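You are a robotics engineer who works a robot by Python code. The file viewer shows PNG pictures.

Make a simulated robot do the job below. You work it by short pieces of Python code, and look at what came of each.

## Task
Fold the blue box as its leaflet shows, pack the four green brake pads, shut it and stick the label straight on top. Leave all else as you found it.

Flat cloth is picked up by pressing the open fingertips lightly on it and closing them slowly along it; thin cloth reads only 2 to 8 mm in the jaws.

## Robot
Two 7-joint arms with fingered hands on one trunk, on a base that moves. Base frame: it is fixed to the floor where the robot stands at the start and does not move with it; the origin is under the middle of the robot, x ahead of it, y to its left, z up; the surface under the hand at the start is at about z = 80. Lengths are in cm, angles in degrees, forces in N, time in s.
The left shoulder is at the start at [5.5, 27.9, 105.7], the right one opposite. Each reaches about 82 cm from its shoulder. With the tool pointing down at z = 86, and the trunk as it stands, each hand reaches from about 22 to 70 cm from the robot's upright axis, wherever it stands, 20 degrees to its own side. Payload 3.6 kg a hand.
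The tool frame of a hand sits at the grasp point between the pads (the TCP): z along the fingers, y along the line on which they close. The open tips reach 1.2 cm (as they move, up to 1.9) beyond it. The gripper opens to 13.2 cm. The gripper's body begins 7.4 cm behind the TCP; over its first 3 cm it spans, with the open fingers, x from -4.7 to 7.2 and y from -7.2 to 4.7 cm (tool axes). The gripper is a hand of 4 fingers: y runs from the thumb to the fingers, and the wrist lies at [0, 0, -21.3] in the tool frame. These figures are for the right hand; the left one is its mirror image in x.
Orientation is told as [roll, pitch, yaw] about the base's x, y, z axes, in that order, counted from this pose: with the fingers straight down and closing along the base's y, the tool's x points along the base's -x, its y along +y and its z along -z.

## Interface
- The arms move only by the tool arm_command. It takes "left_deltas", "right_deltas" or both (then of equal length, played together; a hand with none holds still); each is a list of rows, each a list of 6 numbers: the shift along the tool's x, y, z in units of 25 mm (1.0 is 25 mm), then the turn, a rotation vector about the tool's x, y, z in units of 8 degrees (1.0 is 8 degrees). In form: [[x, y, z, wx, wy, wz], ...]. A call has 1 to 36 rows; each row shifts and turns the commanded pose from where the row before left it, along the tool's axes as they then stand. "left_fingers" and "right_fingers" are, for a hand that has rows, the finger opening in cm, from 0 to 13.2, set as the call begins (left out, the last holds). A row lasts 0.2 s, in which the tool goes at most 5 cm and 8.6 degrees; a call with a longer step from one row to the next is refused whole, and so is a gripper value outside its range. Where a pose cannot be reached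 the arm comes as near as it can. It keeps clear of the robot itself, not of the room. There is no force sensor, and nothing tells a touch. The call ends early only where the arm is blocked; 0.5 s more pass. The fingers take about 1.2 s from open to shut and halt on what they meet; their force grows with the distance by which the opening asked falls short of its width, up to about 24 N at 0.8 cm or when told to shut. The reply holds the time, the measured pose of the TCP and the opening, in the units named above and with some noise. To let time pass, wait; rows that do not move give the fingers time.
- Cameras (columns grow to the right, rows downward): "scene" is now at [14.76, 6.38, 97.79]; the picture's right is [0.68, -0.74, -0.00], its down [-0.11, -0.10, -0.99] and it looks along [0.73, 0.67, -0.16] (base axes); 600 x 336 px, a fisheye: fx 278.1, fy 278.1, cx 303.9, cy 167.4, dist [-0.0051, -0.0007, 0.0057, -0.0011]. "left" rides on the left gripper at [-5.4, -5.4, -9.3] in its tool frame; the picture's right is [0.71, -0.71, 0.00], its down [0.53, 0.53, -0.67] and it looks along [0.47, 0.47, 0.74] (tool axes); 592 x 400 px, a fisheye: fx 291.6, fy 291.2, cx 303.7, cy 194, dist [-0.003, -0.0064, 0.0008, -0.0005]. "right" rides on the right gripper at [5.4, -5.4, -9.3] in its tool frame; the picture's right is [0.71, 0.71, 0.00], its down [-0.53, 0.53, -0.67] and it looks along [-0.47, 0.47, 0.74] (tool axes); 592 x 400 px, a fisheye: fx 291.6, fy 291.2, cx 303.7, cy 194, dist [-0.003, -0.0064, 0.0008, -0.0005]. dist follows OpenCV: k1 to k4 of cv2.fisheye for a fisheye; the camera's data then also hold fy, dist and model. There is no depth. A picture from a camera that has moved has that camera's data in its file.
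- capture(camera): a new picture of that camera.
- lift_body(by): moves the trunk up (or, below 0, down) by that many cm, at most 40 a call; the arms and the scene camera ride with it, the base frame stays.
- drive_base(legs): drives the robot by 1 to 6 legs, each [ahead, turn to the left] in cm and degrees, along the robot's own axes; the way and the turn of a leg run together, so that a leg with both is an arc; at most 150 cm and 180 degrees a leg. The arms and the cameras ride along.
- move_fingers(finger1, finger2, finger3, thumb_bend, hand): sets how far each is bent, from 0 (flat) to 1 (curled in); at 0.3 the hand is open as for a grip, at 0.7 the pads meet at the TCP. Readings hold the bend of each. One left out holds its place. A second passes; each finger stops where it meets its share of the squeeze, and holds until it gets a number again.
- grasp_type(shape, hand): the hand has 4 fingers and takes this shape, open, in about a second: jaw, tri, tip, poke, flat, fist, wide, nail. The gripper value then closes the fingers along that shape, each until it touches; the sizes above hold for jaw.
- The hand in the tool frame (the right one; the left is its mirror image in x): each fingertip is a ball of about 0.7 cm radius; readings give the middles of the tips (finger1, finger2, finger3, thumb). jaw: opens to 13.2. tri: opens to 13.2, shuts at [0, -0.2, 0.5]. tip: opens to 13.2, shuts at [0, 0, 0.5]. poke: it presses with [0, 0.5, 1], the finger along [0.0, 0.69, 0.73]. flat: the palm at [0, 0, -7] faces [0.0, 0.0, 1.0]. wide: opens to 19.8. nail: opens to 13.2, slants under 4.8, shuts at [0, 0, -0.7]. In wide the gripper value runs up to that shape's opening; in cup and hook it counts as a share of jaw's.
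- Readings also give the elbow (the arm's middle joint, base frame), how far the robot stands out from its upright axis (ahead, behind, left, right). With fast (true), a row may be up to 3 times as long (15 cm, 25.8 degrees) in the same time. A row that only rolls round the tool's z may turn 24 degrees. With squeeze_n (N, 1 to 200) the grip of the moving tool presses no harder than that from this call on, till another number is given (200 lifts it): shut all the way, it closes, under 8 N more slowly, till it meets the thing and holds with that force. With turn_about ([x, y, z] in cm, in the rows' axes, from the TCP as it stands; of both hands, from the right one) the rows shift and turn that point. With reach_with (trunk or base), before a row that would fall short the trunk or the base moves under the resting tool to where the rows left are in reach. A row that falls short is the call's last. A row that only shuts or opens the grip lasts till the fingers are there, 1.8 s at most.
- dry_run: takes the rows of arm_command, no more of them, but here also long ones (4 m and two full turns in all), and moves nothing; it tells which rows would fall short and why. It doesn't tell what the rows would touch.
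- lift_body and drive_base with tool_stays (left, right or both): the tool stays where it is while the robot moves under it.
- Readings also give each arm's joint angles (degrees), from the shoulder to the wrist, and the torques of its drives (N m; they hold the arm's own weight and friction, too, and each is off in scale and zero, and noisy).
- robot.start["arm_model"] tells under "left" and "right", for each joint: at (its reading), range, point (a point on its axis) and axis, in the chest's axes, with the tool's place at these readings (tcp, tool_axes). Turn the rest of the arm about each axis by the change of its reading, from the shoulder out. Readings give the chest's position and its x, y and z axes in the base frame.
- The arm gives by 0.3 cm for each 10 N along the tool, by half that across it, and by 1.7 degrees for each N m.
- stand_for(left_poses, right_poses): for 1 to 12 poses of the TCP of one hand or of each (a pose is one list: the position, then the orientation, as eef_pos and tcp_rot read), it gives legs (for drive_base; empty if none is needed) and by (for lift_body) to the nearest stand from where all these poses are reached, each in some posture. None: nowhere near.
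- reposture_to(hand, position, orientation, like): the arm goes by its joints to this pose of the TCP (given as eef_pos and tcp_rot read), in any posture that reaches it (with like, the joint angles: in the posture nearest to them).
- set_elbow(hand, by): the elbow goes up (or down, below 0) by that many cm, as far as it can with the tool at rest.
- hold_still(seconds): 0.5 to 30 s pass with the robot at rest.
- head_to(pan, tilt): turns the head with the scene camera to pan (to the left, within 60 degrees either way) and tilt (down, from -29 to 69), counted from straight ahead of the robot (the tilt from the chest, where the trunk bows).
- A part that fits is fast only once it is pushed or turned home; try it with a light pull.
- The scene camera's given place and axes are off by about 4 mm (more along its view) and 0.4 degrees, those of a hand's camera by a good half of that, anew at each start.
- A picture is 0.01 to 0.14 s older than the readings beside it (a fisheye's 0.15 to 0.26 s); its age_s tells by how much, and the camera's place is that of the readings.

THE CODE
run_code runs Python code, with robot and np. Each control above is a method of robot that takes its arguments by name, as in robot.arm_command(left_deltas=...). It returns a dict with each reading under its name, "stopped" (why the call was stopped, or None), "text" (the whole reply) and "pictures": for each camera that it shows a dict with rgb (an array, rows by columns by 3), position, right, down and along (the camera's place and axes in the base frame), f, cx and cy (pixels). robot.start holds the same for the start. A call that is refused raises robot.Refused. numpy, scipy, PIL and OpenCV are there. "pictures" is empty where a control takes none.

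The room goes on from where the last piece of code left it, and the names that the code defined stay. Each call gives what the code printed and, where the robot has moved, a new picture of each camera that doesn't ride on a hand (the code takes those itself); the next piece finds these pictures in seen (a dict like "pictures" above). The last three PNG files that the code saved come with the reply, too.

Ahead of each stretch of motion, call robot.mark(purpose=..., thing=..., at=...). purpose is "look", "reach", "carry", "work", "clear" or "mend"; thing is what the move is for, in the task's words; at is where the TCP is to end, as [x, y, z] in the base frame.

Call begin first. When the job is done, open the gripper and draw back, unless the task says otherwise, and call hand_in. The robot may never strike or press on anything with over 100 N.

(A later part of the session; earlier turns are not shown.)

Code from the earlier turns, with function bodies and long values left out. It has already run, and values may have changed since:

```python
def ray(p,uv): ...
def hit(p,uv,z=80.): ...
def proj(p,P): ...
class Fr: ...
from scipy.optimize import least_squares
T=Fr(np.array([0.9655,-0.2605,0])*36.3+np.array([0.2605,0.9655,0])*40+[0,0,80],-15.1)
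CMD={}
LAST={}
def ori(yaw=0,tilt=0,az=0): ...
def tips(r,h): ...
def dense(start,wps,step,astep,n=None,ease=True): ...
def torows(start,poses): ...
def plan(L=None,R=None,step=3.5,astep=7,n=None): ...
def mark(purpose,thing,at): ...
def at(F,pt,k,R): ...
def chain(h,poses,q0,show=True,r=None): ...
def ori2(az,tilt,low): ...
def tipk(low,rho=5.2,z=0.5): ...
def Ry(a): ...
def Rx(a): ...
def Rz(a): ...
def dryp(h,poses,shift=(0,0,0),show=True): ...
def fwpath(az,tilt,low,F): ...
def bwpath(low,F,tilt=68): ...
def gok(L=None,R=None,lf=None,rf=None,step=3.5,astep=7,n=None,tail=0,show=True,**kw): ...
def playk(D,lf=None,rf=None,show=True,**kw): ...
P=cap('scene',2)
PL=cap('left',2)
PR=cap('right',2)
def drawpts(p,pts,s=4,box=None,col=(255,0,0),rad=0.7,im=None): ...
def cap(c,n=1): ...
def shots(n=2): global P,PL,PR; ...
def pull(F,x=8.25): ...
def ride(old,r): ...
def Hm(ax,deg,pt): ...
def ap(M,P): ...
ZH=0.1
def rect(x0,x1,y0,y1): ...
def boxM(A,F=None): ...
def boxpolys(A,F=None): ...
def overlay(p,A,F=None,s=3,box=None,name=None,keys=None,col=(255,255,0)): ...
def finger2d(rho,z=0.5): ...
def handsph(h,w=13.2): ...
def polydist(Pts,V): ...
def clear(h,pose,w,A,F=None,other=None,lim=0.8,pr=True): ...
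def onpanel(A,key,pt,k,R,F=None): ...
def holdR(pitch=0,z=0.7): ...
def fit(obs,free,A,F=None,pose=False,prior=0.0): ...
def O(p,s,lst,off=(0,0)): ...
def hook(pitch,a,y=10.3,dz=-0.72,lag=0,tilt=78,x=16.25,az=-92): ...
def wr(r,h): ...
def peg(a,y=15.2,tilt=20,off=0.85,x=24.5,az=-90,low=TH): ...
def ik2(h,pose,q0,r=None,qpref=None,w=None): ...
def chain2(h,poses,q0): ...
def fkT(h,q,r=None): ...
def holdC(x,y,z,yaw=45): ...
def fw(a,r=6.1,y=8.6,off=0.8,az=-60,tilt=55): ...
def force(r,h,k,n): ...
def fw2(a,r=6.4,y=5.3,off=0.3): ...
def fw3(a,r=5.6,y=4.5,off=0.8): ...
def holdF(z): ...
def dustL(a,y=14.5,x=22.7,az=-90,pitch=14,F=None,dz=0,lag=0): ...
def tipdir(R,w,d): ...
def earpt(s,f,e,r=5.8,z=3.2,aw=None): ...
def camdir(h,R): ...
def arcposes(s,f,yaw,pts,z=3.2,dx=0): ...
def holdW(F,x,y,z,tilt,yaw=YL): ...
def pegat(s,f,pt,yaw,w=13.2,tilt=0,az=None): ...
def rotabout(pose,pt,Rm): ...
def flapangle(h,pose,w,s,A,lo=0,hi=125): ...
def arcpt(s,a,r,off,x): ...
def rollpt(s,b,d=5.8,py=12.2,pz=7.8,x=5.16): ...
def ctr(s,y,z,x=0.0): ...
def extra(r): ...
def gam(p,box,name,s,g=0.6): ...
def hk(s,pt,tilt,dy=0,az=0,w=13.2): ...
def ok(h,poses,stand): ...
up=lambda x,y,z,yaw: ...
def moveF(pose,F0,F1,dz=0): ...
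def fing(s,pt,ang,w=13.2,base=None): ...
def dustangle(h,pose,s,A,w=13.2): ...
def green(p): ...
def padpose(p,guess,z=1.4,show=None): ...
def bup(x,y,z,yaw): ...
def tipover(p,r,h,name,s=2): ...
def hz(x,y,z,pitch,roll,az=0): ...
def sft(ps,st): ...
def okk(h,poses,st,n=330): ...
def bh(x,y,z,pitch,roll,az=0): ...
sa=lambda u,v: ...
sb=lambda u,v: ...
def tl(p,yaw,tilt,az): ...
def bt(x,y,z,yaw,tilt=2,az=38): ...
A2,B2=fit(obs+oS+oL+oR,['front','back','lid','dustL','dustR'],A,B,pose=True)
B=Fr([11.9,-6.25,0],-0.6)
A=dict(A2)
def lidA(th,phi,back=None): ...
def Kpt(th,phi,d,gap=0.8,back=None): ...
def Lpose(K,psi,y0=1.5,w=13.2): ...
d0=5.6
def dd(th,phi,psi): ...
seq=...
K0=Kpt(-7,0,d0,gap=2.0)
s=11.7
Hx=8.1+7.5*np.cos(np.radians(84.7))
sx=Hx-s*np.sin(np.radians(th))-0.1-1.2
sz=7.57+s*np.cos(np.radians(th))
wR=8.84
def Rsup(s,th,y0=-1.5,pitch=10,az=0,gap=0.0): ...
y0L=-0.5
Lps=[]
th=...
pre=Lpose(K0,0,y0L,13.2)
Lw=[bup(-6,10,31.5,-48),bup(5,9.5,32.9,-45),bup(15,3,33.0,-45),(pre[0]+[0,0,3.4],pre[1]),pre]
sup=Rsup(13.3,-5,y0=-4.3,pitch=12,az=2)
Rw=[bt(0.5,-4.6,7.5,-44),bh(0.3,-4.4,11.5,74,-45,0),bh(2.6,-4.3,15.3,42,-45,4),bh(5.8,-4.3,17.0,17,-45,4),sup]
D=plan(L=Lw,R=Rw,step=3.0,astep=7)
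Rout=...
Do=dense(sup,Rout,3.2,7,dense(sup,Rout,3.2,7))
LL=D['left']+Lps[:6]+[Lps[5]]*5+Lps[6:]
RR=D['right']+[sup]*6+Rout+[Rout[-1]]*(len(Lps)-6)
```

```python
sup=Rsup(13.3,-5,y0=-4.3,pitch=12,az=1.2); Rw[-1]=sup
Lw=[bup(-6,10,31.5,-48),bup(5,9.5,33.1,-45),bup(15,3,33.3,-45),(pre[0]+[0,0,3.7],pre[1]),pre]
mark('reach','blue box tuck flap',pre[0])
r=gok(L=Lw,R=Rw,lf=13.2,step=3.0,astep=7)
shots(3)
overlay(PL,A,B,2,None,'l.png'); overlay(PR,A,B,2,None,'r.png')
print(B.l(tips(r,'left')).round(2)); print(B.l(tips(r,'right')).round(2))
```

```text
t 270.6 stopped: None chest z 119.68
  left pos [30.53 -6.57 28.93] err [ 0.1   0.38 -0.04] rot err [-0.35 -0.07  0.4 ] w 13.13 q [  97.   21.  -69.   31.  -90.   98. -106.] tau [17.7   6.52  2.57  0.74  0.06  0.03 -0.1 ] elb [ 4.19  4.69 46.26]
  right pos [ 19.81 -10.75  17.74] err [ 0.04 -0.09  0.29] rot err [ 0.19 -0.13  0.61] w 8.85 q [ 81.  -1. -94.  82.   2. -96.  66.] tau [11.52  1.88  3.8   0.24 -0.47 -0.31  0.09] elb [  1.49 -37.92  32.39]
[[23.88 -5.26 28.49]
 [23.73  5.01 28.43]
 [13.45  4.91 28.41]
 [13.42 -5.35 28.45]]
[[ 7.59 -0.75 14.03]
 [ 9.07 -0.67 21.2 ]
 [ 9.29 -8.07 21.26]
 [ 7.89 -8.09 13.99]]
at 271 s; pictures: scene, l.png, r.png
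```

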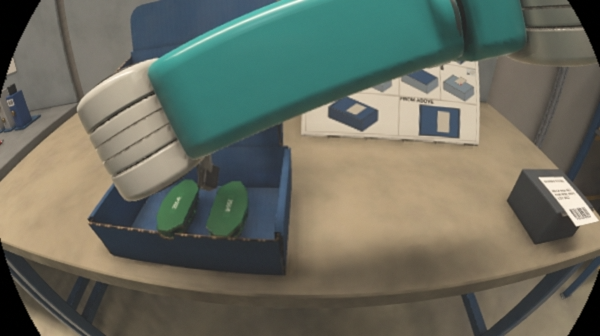

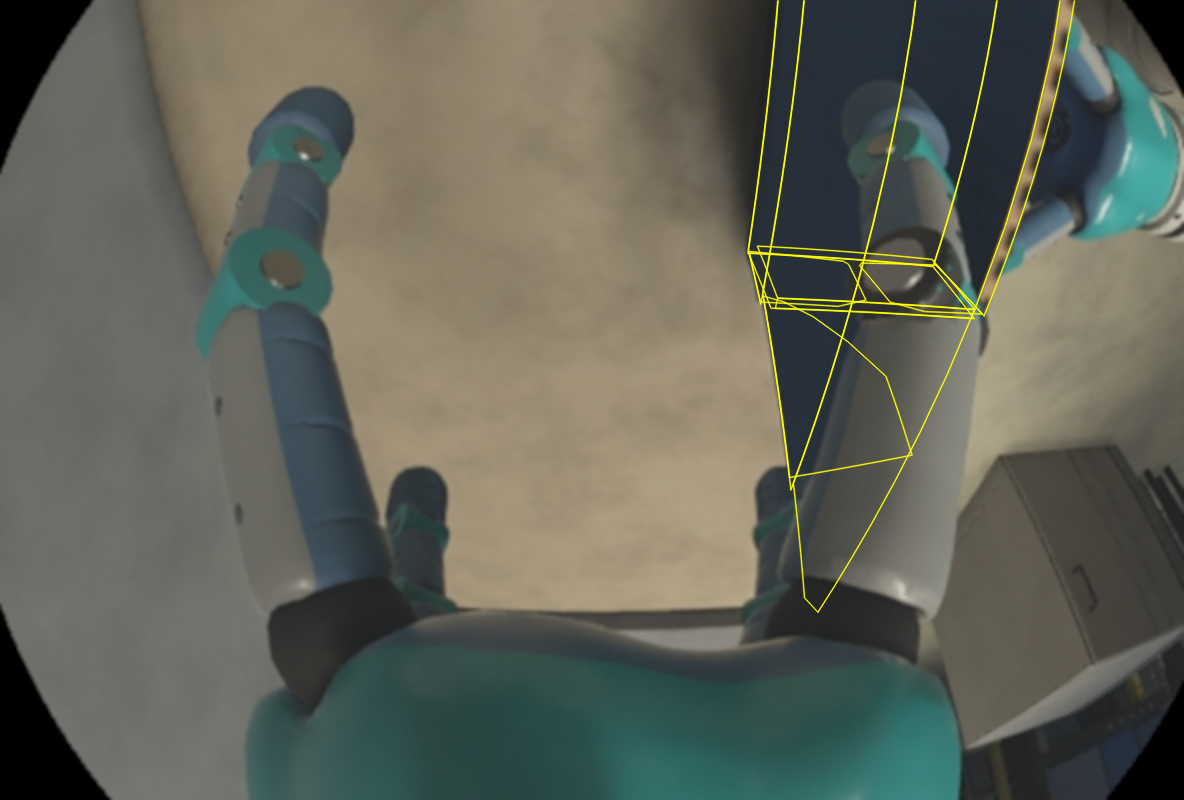

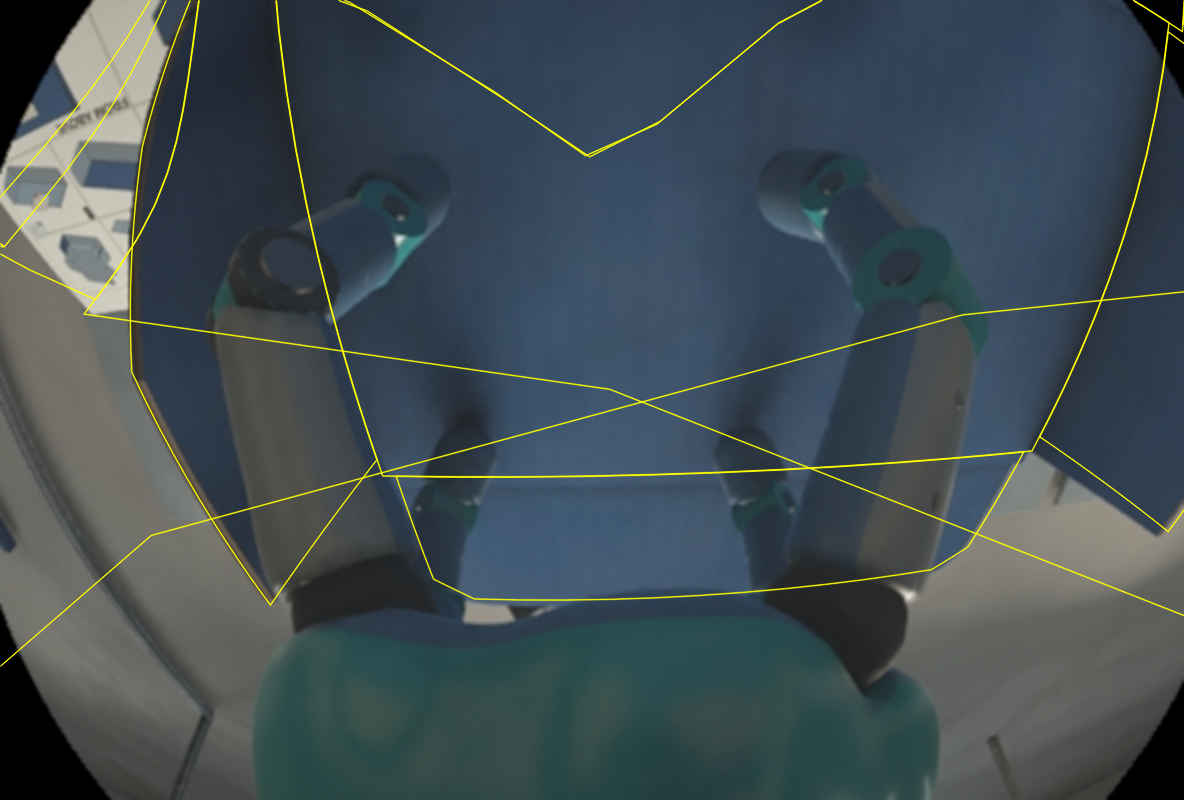

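```python
mark('work','blue box tuck flap',Lps[5][0])
r=gok(L=Lps[:6],step=1.0,astep=7)
shots(3)
Af=lidA(-4,82)
overlay(PL,Af,B,2,None,'l.png',keys=['lid','tuck','back','dustL']); overlay(PR,Af,B,2,None,'r.png',keys=['lid','tuck','dustL','dustR']); overlay(P,Af,B,3,(40,0,330,290),'s.png')
print(B.l(tips(r,'left')).round(2)); print(B.l(tips(r,'right')).round(2))
```

```text
t 273.1 stopped: None chest z 119.85
  left pos [22.7  -6.57 25.67] err [0.05 0.29 0.21] rot err [-0.14  0.14  0.3 ] w 13.14 q [ 88.  38. -67.  73. -88.  97. -82.] tau [14.07  5.    3.44  0.8   0.21  0.3  -0.06] elb [ 3.   14.71 43.64]
  right pos [ 19.56 -10.63  17.87] err [-0.21  0.03  0.42] rot err [ 0.06 -0.45  0.49] w 9.12 q [ 81.  -2. -95.  81.   2. -96.  67.] tau [11.68  4.43  3.93 -1.48 -0.23 -0.32  0.11] elb [  1.55 -38.18  31.96]
[[16.04 -5.35 25.19]
 [15.91  4.93 25.17]
 [ 5.53  5.03 25.24]
 [ 5.52 -5.49 25.27]]
[[ 7.36 -0.64 14.15]
 [ 8.86 -0.59 21.37]
 [ 9.14 -7.94 21.3 ]
 [ 7.64 -7.95 14.08]]
at 273 s; pictures: scene, l.png, r.png, s.png
```

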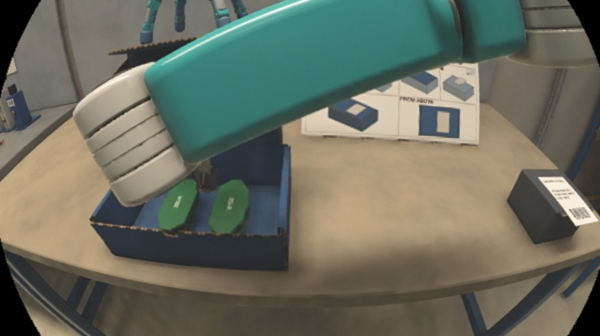

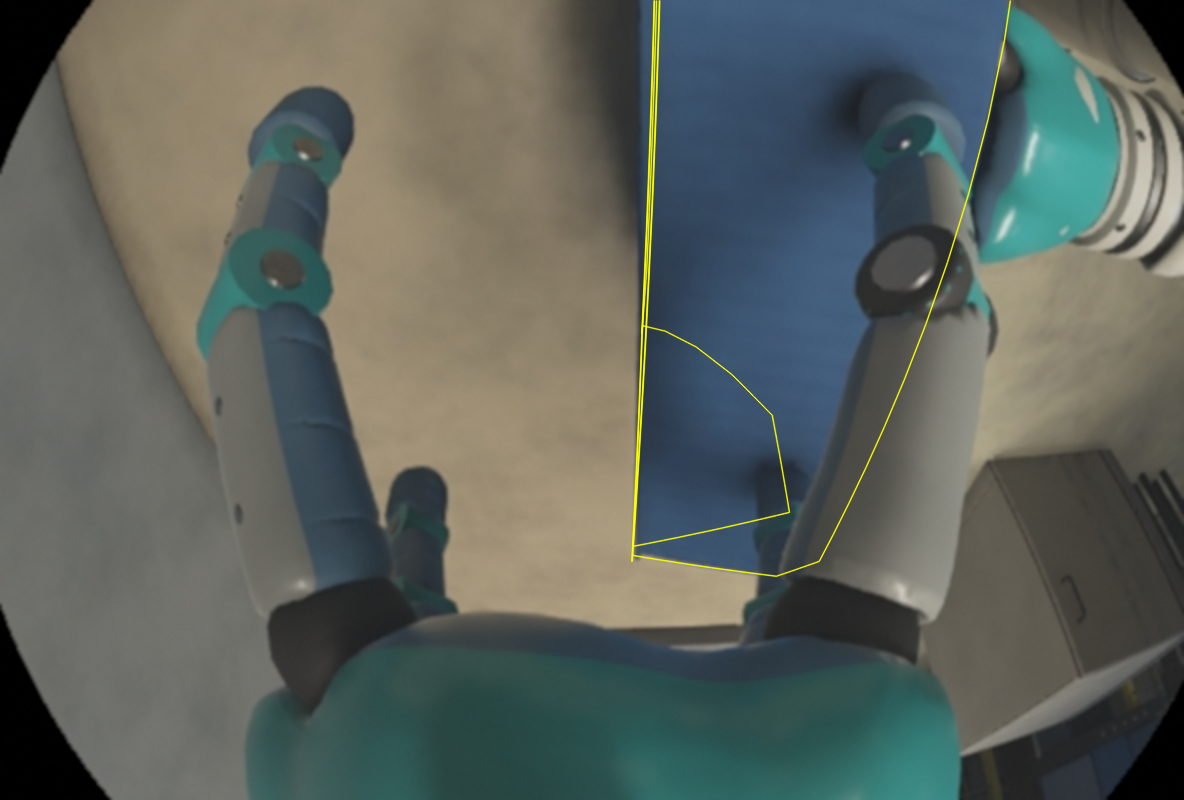

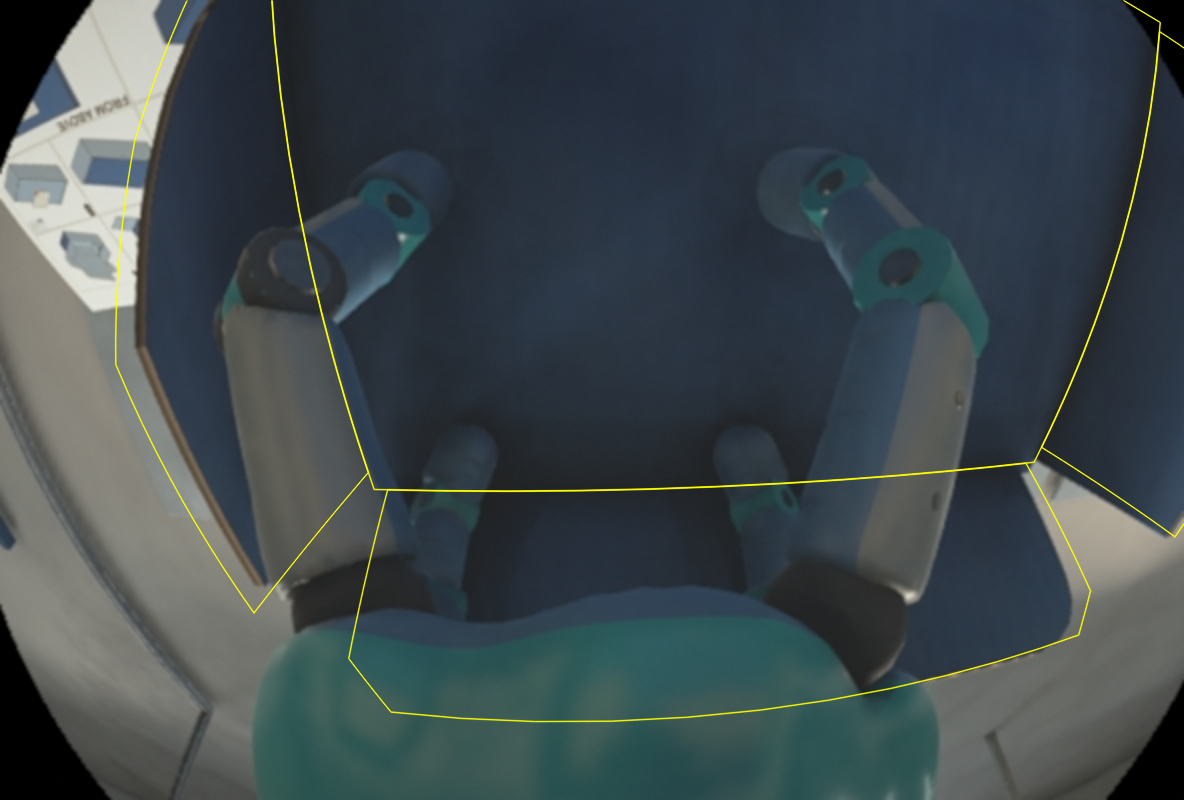

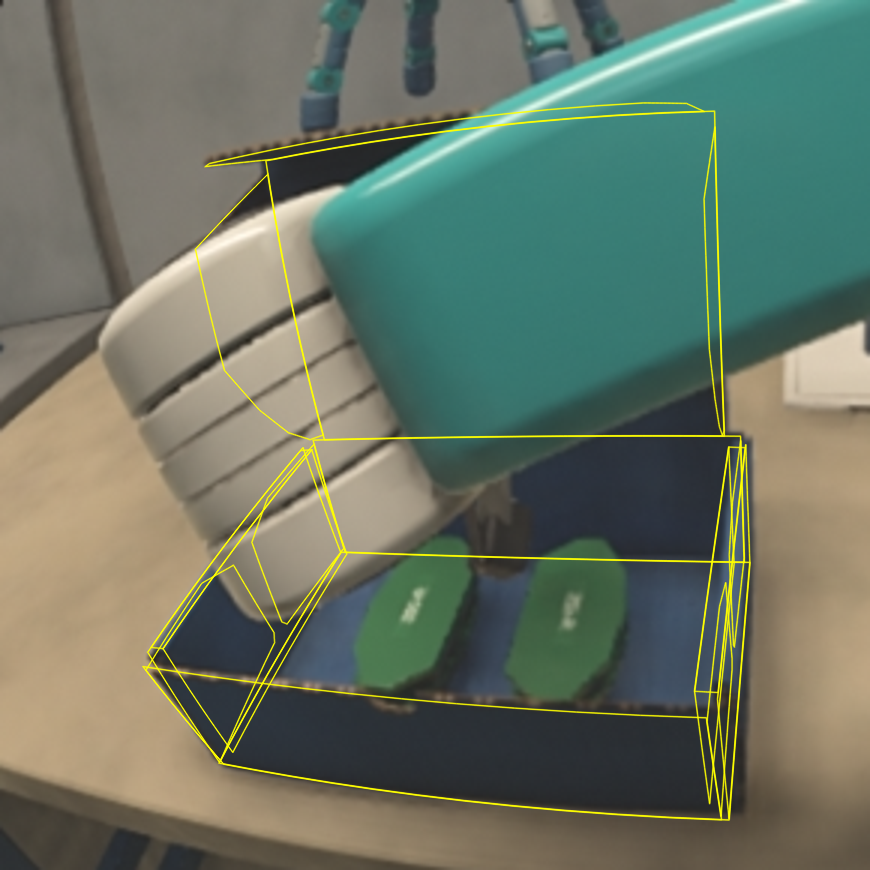

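```python
mark('clear','blue box lid',Rout[-1][0])
r=gok(R=Rout,step=3.4,astep=7.8)
shots(4)
overlay(PL,Af,B,2,None,'l.png',keys=['lid','tuck','back','dustL']); gam(PR,(0,0,592,400),'r.png',2,0.7); gam(P,(40,0,330,290),'s.png',4,0.65)
print(B.l(tips(r,'left')).round(2))
```

```text
t 276.9 stopped: None chest z 119.75
  left pos [22.65 -6.59 25.68] err [0.   0.27 0.22] rot err [-0.14  0.28  0.5 ] w 12.92 q [ 89.  38. -68.  74. -87.  96. -82.] tau [15.46  4.62  3.47  0.23 -0.15 -0.02 -0.14] elb [ 3.25 14.86 44.16]
  right pos [  7.68 -39.42  13.17] err [ 0.12 -0.21  0.17] rot err [0.46 0.11 0.21] w 9.01 q [ 78.  57. -84. 126.  72. -76. -46.] tau [11.3   3.3   4.05 -0.43 -0.17 -0.29  0.11] elb [ -0.79 -67.05  41.17]
[[16.01 -5.35 25.19]
 [15.84  4.92 25.17]
 [ 5.49  4.86 25.18]
 [ 5.75 -5.42 25.23]]
at 277 s; pictures: scene, l.png, r.png, s.png
```

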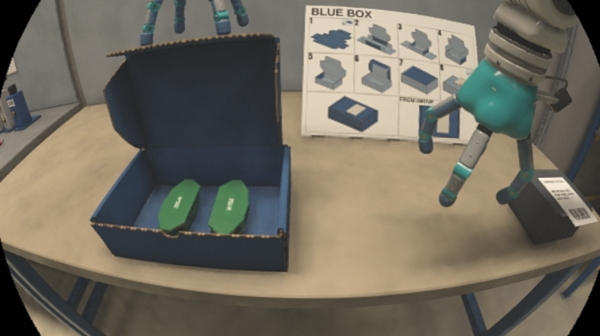

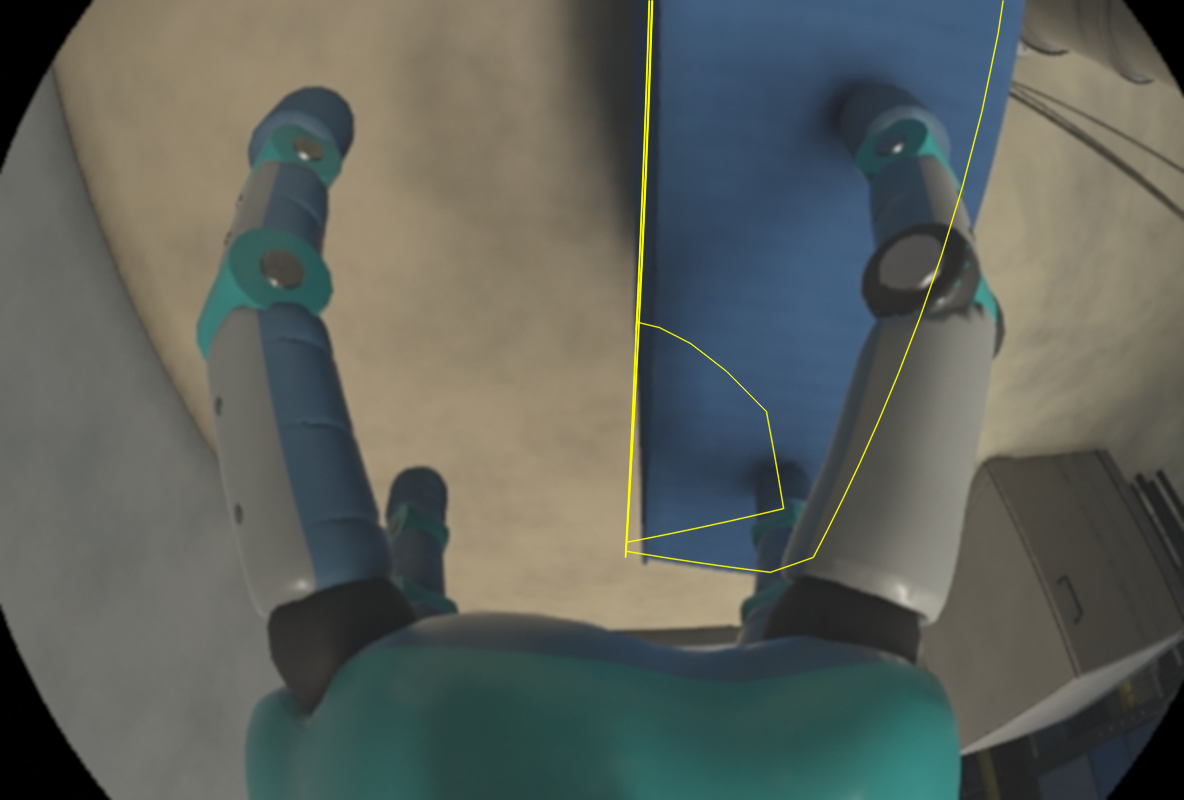

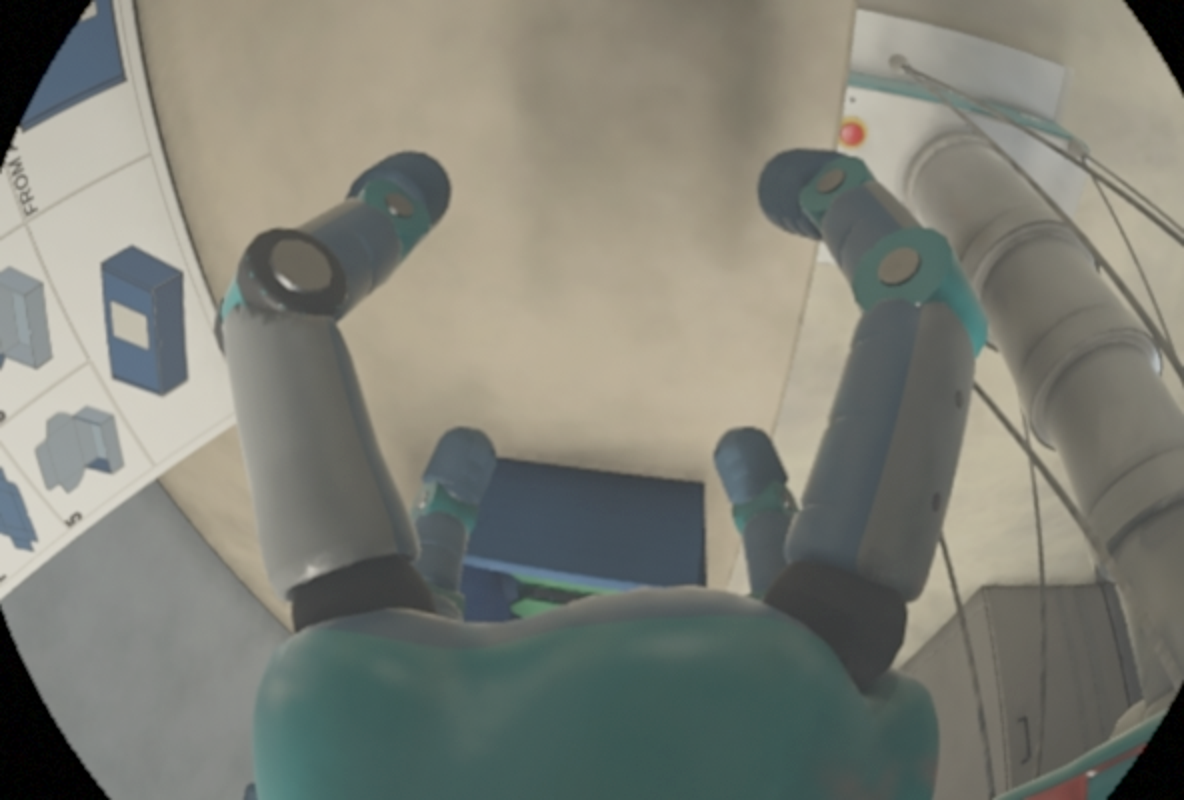

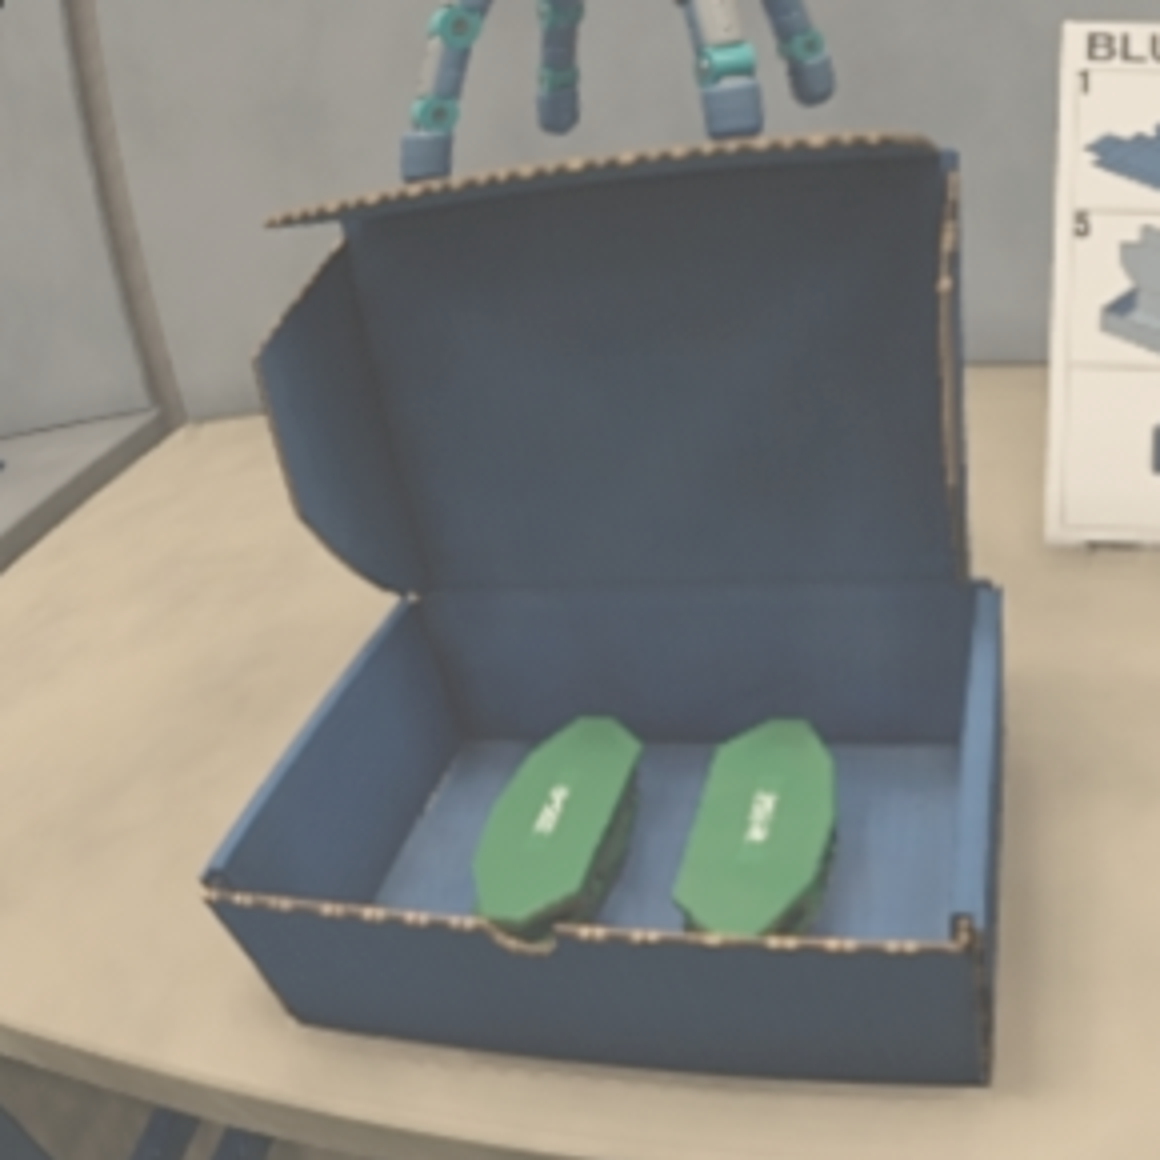

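```python
oS=O(P,4,[((298,1021),'base',(-8.1,12.4)),((992,1086),'base',(-8.1,-12.4)),((208,895),'front',(-15.6,12.1)),((968,947),'front',(-15.6,-12.1)),((420,595),'back',(15.6,11.3)),((990,580),'back',(15.6,-12.1)),((958,152),'lid',(31.3,-11.3)),((257,358),'dustL',(28.6,17.85)),((300,520),'dustL',(22.7,17.85)),((944,288),'dustR',(28.6,-17.85)),((953,478),'dustR',(22.7,-17.85)),((265,224),'tuck',(37.5,10.4))],(40,0))
oL=O(PL,2,[((645,565),'lid',(31.3,11.3))]); oR=O(PR,2,[((704,483),'base',(-8.1,-12.4)),((498,458),'base',(8.1,-12.4))])
fr=['front','back','lid','tuck','dustL','dustR']
A1,B1=fit(oS,fr,Af,B,pose=True); A2,B2=fit(oS+oL+oR,fr,Af,B,pose=True)
for A_,B_ in ((A1,B1),(A2,B2)):
    M=boxM(A_,B_); print(ap(M['lid'],[(15.6,0,ZH),(31.3,0,ZH)]).round(2),ap(M['tuck'],[(38.1,0,ZH)]).round(2),ap(M['front'],[(-15.6,0,ZH)]).round(2))
    tp=tips(LAST,'left')[2:]; Mi=np.linalg.inv(M['tuck']); print((tp@Mi[:3,:3].T+Mi[:3,3]-[31.3,0,0.1]).round(2))
print(T.l(hit(PR,(704/2-.5,483/2-.5))),T.l(hit(PR,(498/2-.5,458/2-.5))), T.l(hit(PL,(645/2-.5,565/2-.5),103.2)))
overlay(P,A2,B2,4,(40,0,330,290),'s.png');
```

```text
{'front': 84.6, 'back': 86.6, 'lid': 2.5, 'tuck': 76.8, 'dustL': 90.5, 'dustR': 89.2} [12.01 -6.64] 0.8 res [1.7 0.4 1.3 0.4 3.1 0.7 0.4 1.2 1.4 0.8 1.2 2.5]
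{'front': 85.3, 'back': 82.5, 'lid': 6.6, 'tuck': 77.3, 'dustL': 88.2, 'dustR': 88.9} [11.92 -6.58] 0.9 res [ 1.8  0.3  1.7  0.8  4.1  1.1  0.8  1.7  2.3  1.5  0.2  1.   4.6  3.4 21.4]
[[20.56 -6.52  7.59]
 [20.8  -6.52 23.28]] [[14.21 -6.61 24.94]] [[ 3.21 -6.76  7.57]]
[[ 3.66  5.12 -1.04]
 [ 3.66 -5.17 -1.09]]
[[21.   -6.43  7.54]
 [21.25 -6.43 23.23]] [[14.64 -6.53 24.83]] [[ 3.21 -6.71  7.57]]
[[ 4.08  5.04 -1.02]
 [ 4.1  -5.24 -1.06]]
[[  4.25 -19.55   0.  ]] [[ 17.19 -19.33   0.  ]] [[21.13  5.59 23.2 ]]
at 277 s; pictures: s.png
```

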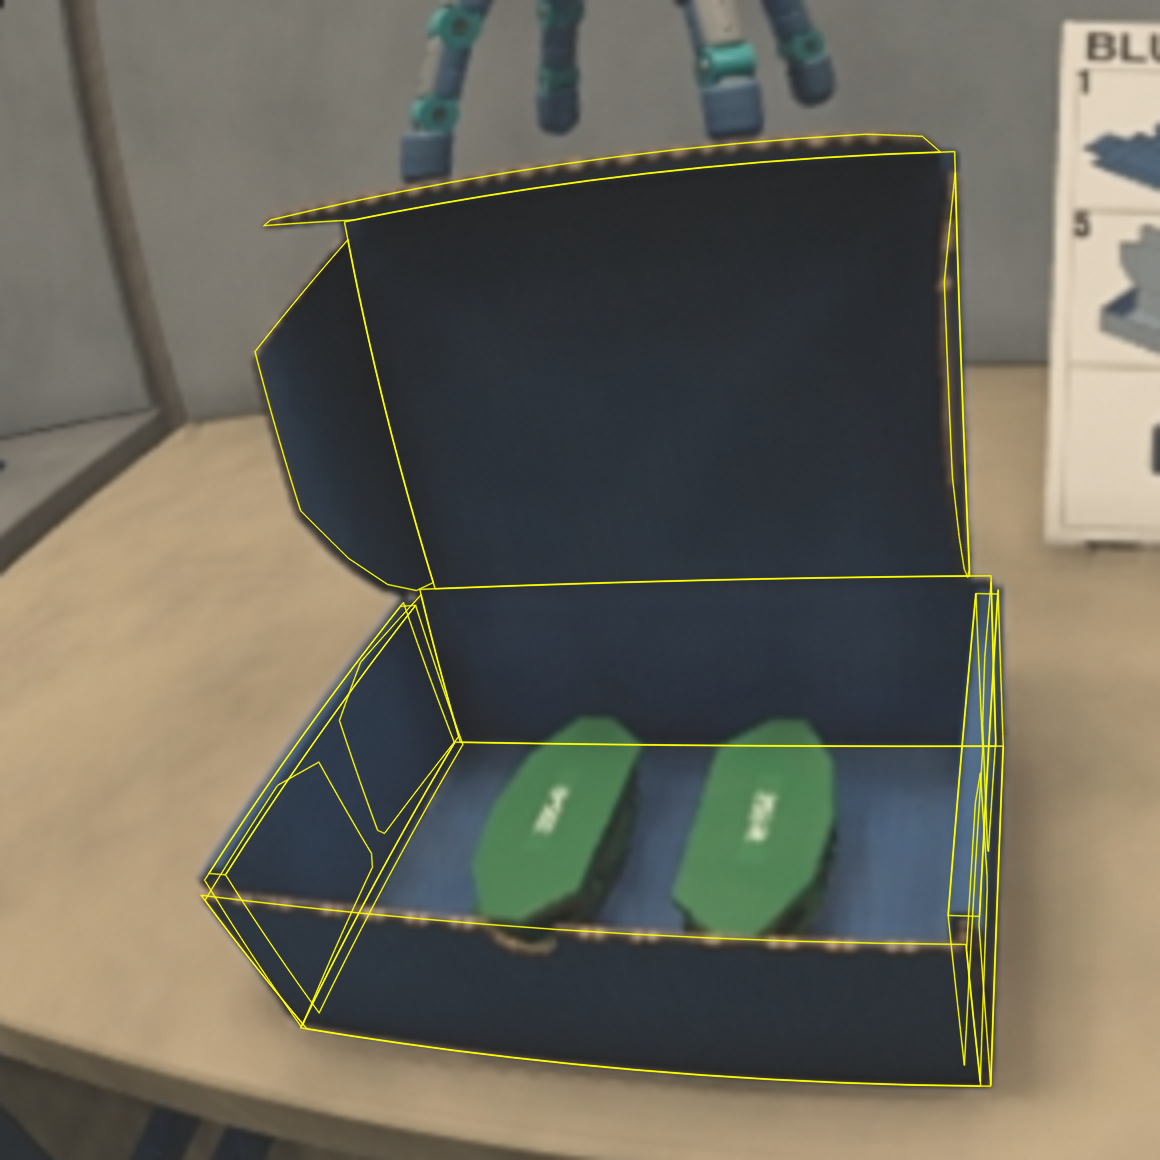

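```python
B=Fr([12.2,-6.4,0],0.8); A=dict(A1); A.update(back=86,lid=2,tuck=78,front=85,dustL=89.5,dustR=89)
def dd(th,phi,psi): return 4.0-0.7*np.radians(th+phi-76-psi)
def LP(th,phi,psi,y0=-0.5,extra=0):
    return Lpose(Kpt(th,phi,dd(th,phi,psi)+extra,gap=0.85),psi,y0)
print(B.l(LP(-2,78,0)[0]),B.l(CMD['left'][0]))
seq2=[(4,80,0),(12,81,2),(20,82,5),(28,83,9),(35,85,13),(41,88,17)]
W=[LP(*s) for s in seq2]
for s,p in zip(seq2,W): print(s,B.l(p[0]).round(1),end=''); clear('left',p,13.2,lidA(*s[:2]),B,lim=0.8)
mark('work','blue box lid',W[-1][0])
r=gok(L=W,step=1.2,astep=5)
shots(4)
Af=lidA(41,88)
overlay(PL,Af,B,2,None,'l.png',keys=['lid','tuck','dustL','topL']); gam(PR,(200,200,400,330),'r.png',5,0.7); gam(P,(40,40,330,290),'s.png',4,0.6)
print(B.l(tips(r,'left')).round(2))
```

```text
[10.66 -0.5  25.56] [10.44 -0.61 25.46]
(4, 80, 0) [ 8.9 -0.5 25. ]   tuck/f3dist:0.1 tuck/thdist:0.1
(12, 81, 2) [ 6.6 -0.5 24.3]   tuck/f3dist:0.1 tuck/thdist:0.1
(20, 82, 5) [ 4.5 -0.5 23.3]   tuck/f3dist:0.1 tuck/thdist:0.1
(28, 83, 9) [ 2.5 -0.5 22.2]   tuck/f3dist:0.1 tuck/thdist:0.1
(35, 85, 13) [ 1.  -0.5 21. ]   tuck/f3dist:0.1 tuck/thdist:0.1
(41, 88, 17) [-0.2 -0.5 19.8]   tuck/f3dist:0.1 tuck/thdist:0.1
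t 279.6 stopped: None chest z 119.75
  left pos [11.84 -6.51 20.08] err [-0.18  0.4   0.24] rot err [-0.39  0.58  0.14] w 13.06 q [  80.   50.  -72.  120. -107.   87.  -48.] tau [12.35  4.87  4.1  -0.14 -0.71 -0.23 -0.08] elb [ 0.68 21.79 41.4 ]
  right pos [  7.66 -39.39  13.2 ] err [ 0.1  -0.18  0.2 ] rot err [0.46 0.11 0.01] w 9.01 q [ 78.  57. -84. 126.  72. -76. -46.] tau [11.69  3.18  4.01 -0.05 -0.18 -0.14  0.07] elb [ -1.26 -67.15  41.52]
[[ 4.78 -5.25 21.13]
 [ 4.68  5.02 21.05]
 [-5.24  5.01 18.08]
 [-5.22 -5.29 18.16]]
at 280 s; pictures: scene, l.png, r.png, s.png
```

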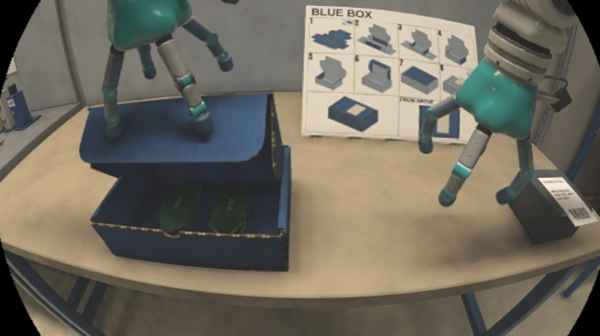

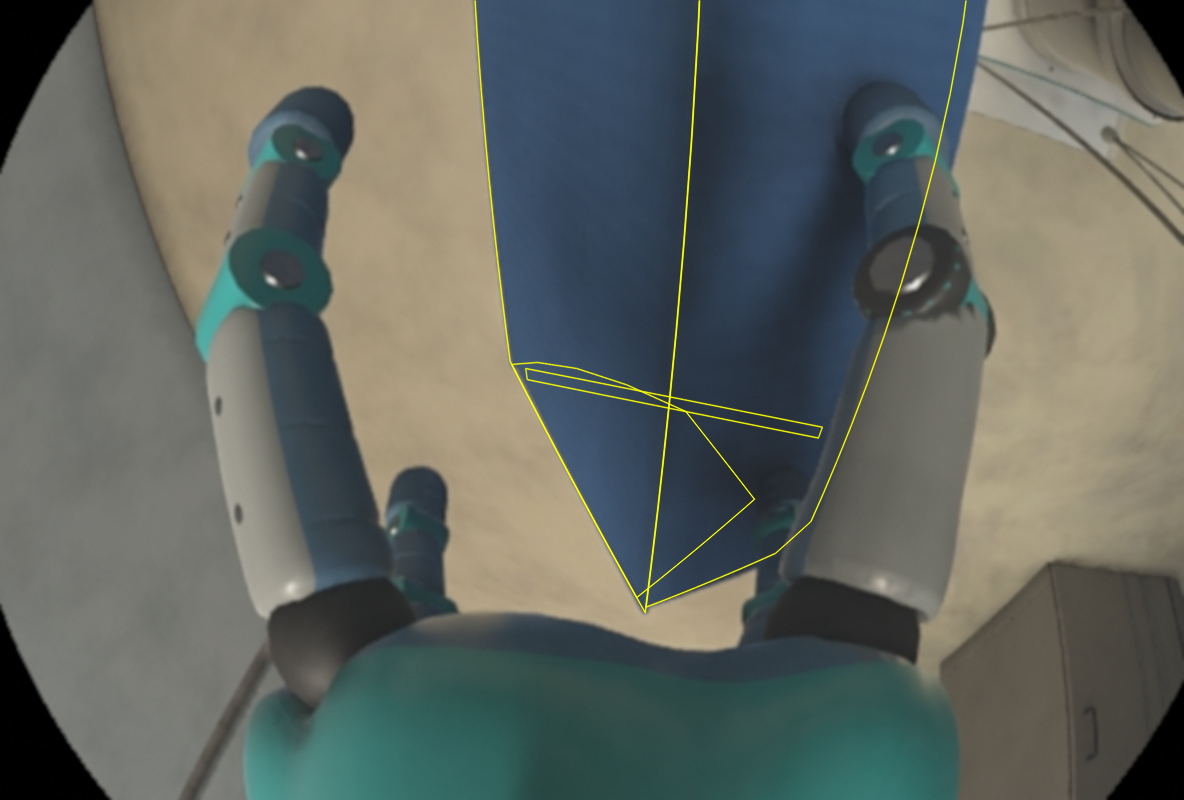

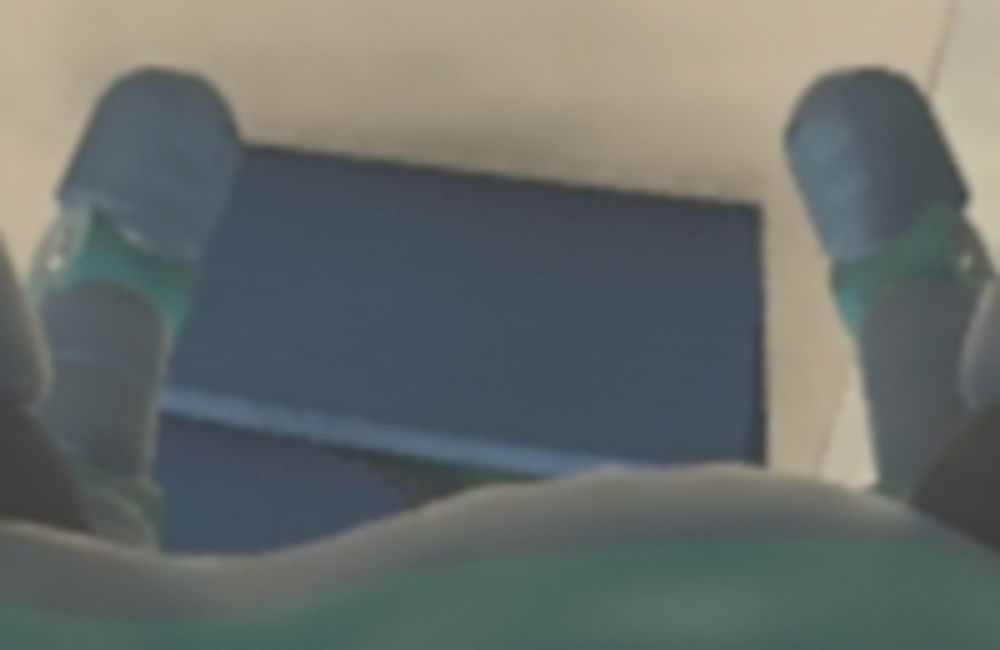

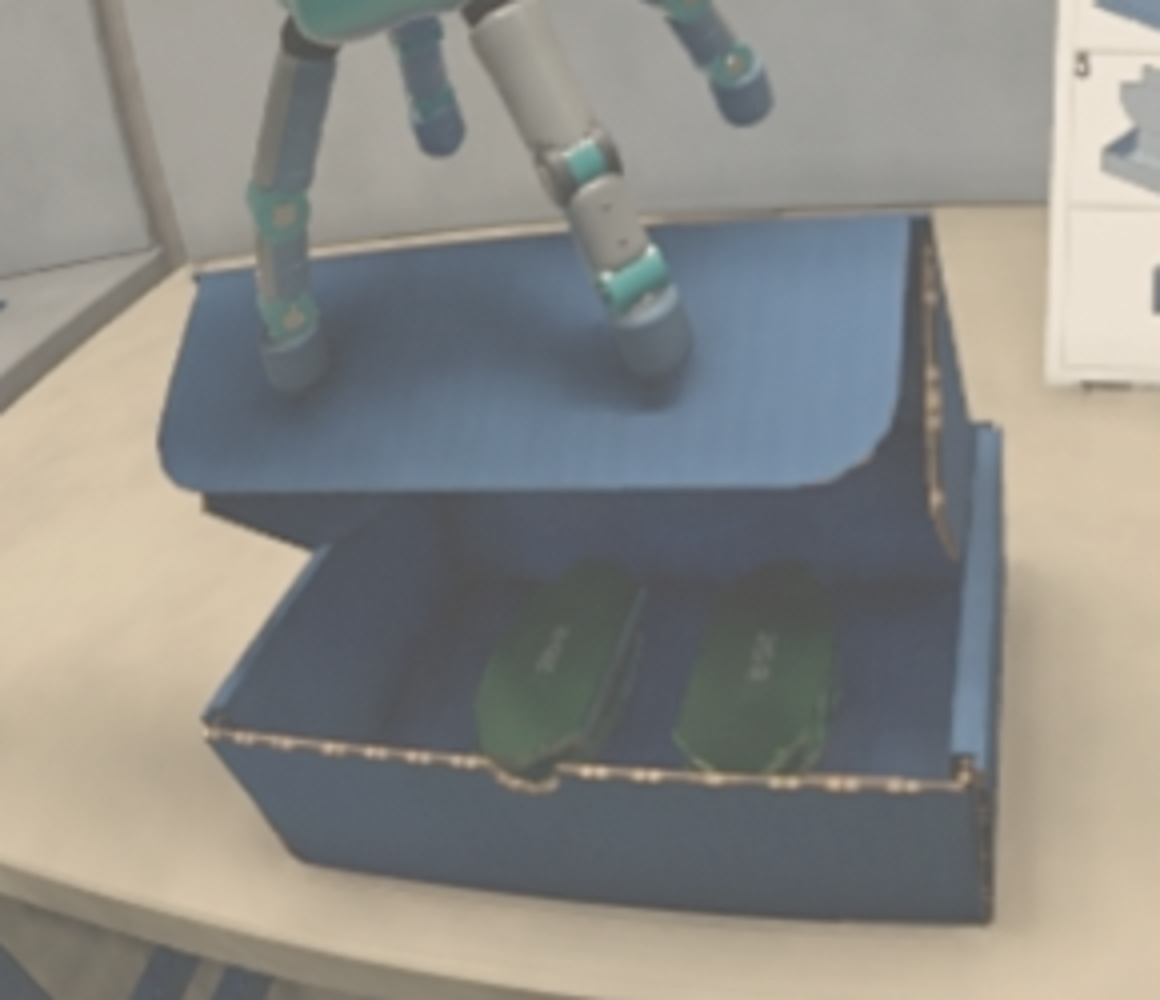

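```python
def linefit(obs,lines,free,A,F,pose=False):
    """obs points + lines: (pic,uv,panel,(x0,y0),(x1,y1))"""
    x0=[A[k] for k in free]+([F.o[0],F.o[1],F.a] if pose else [])
    def mk(x):
        A2=dict(A); A2.update(dict(zip(free,map(float,x[:len(free)])))); return A2,(Fr([x[-3],x[-2],0],x[-1]) if pose else F)
    def res(x):
        A2,F2=mk(x); Ms=boxM(A2,F2); o=[]
        for p,uv,k,xy in obs: o+=list(proj(p,T.w(ap(Ms[k],[xy[0],xy[1],ZH])))[0]-(np.array(uv)-0.5))
        for p,uv,k,a,b in lines:
            V=T.w(ap(Ms[k],[(a[0],a[1],ZH),(b[0],b[1],ZH)])); c=np.array(p['position']); n=np.cross(V[0]-c,V[1]-c); n/=np.linalg.norm(n)
            d=ray(p,np.array(uv)-0.5)[0]; o.append(285*n@d/np.linalg.norm(d))
        return np.array(o)
    s=least_squares(res,x0,loss='soft_l1',f_scale=2); A2,F2=mk(s.x); print({k:round(A2[k],1) for k in free},F2.o[:2].round(2),round(F2.a,1),s.fun.round(1)); return A2,F2
def LN(p,s,pts,k,a,b,off=(0,0)): return [(p,np.array(uv)/s+off,k,a,b) for uv in pts]
def state(A_,B_):
    M=boxM(A_,B_); print('theta %.1f phi %.1f'%(A_['back']+A_['lid']-90,A_['tuck']),'hinge,crease',B.l(ap(M['lid'],[(15.6,0,ZH),(31.3,0,ZH)])).round(2).tolist(),'tip',B.l(ap(M['tuck'],[(38.1,0,ZH)])).round(2),'front',B.l(ap(M['front'],[(-15.6,0,ZH)])).round(2))
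    tp=tips(LAST,'left')[2:]; Mi=np.linalg.inv(M['tuck']); print('  tips on tuck',(tp@Mi[:3,:3].T+Mi[:3,3]-[31.3,0,0.1]).round(2).tolist())
off=(40,40)
oS=O(P,4,[((298,860),'base',(-8.1,12.4)),((992,925),'base',(-8.1,-12.4)),((207,734),'front',(-15.6,12.1)),((970,786),'front',(-15.6,-12.1)),((993,423),'back',(15.6,-12.1)),((931,214),'lid',(31.3,-11.3)),((193,276),'lid',(31.3,11.3)),((203,508),'dustL',(28.6,17.85))],off)
lS=LN(P,4,[(250,492),(500,492),(780,487)],'tuck',(38.1,-9),(38.1,9),off)
oL=O(PL,2,[((645,612),'lid',(31.3,11.3)),((510,363),'lid',(15.6,11.3))]); lL=LN(PL,2,[(986,5),(967,105)],'tuck',(38.1,-9),(38.1,9))+LN(PL,2,[(476,30),(490,200)],'lid',(15.6,-9),(15.6,9))
A1,B1=linefit(oS,lS,['front','back','lid','tuck','dustL'],Af,B,True); state(A1,B1)
A2,B2=linefit(oL,lL,['back','lid','tuck'],Af,B,False); state(A2,B2)
A3,B3=linefit(oS+oL,lS+lL,['front','back','lid','tuck','dustL'],Af,B,True); state(A3,B3)
```

```text
{'front': 84.5, 'back': 88.1, 'lid': 41.9, 'tuck': 89.5, 'dustL': 89.2} [12.05 -6.68] 0.5 [ 1.6  0.8  0.1 -0.2 -0.7 -0.3 -0.6 -0.1  0.3  0.2 -0.3 -0.2  0.5 -0.2 -0.   0.7  0.3 -0.5  0.2]
theta 40.0 phi 89.5 hinge,crease [[8.19, -0.31, 7.6], [-1.91, -0.27, 19.61]] tip [[-7.16 -0.24 15.29]] front [[-8.98 -0.23  7.57]]
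  tips on tuck [[3.56, 5.26, -0.95], [3.46, -5.04, -0.97]]
{'back': 85.7, 'lid': 45.4, 'tuck': 83.1} [12.2 -6.4] 0.8 [ 0.   0.1 -0.2 -1.  -0.1  0.1  0.1  0.2]
theta 41.1 phi 83.1 hinge,crease [[8.66, 0.0, 7.58], [-1.66, -0.0, 19.41]] tip [[-7.29 -0.   15.59]] front [[-8.75 -0.    7.57]]
  tips on tuck [[3.7, 5.01, -0.91], [3.64, -5.29, -0.96]]
{'front': 84.3, 'back': 85.6, 'lid': 45.5, 'tuck': 84.4, 'dustL': 86.7} [12.08 -6.6 ] 0.6 [ 1.3  0.6 -0.5 -0.5 -1.  -0.3 -1.3 -0.2 -0.1 -1.  -0.8  1.   1.3  0.7 -0.1  1.   0.7 -0.8  0.  -2.6 -0.4 -1.4 -0.8 -0.3 -0.2  1.2  1.1]
theta 41.0 phi 84.4 hinge,crease [[8.56, -0.23, 7.58], [-1.74, -0.19, 19.42]] tip [[-7.28 -0.17 15.48]] front [[-8.97 -0.17  7.56]]
  tips on tuck [[3.64, 5.19, -0.95], [3.55, -5.11, -0.98]]
at 280 s; pictures: none, as the robot has not moved
```

```python
seq3=[(46,93,21),(51,98,26),(56,101,30),(60,102,32)]
W=[LP(*s) for s in seq3]
for s,p in zip(seq3,W): print(s,B.l(p[0]).round(1),end=''); clear('left',p,13.2,lidA(*s[:2]),B,lim=0.8)
mark('work','blue box lid',W[-1][0])
r=gok(L=W,step=1.1,astep=4)
shots(4)
Af=lidA(60,100)
overlay(PL,Af,B,2,None,'l.png',keys=['lid','tuck','front']); gam(PR,(200,200,400,330),'r.png',5,0.7); gam(P,(40,40,330,290),'s.png',4,0.6)
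print(B.l(tips(r,'left')).round(2))
```

```text
(46, 93, 21) [-1.  -0.5 18.7]   tuck/f3dist:0.1 tuck/thdist:0.1
(51, 98, 26) [-1.7 -0.5 17.7]   tuck/f3dist:0.1 tuck/thdist:0.1
(56, 101, 30) [-2.3 -0.5 16.6]   tuck/f3dist:0.1 tuck/thdist:0.1
(60, 102, 32) [-2.7 -0.5 15.7]   tuck/f3dist:0.1 tuck/thdist:0.1
t 281.1 stopped: None chest z 119.83
  left pos [ 9.32 -6.86 15.82] err [-0.18  0.08  0.14] rot err [-0.43  0.65  0.29] w 12.98 q [  74.   48.  -80.  133. -133.   90.  -32.] tau [12.29  4.36  3.93 -0.24 -0.92  0.21 -0.01] elb [ 0.25 21.77 38.08]
  right pos [  7.64 -39.38  13.21] err [ 0.08 -0.18  0.21] rot err [0.46 0.11 0.11] w 9.01 q [ 78.  57. -84. 126.  72. -76. -46.] tau [11.18  3.21  3.53  0.21 -0.14 -0.14  0.12] elb [ -1.26 -67.15  41.52]
[[ 1.84 -5.55 18.16]
 [ 1.72  4.72 18.05]
 [-7.1   4.67 12.63]
 [-7.06 -5.63 12.72]]
at 281 s; pictures: scene, l.png, r.png, s.png
```

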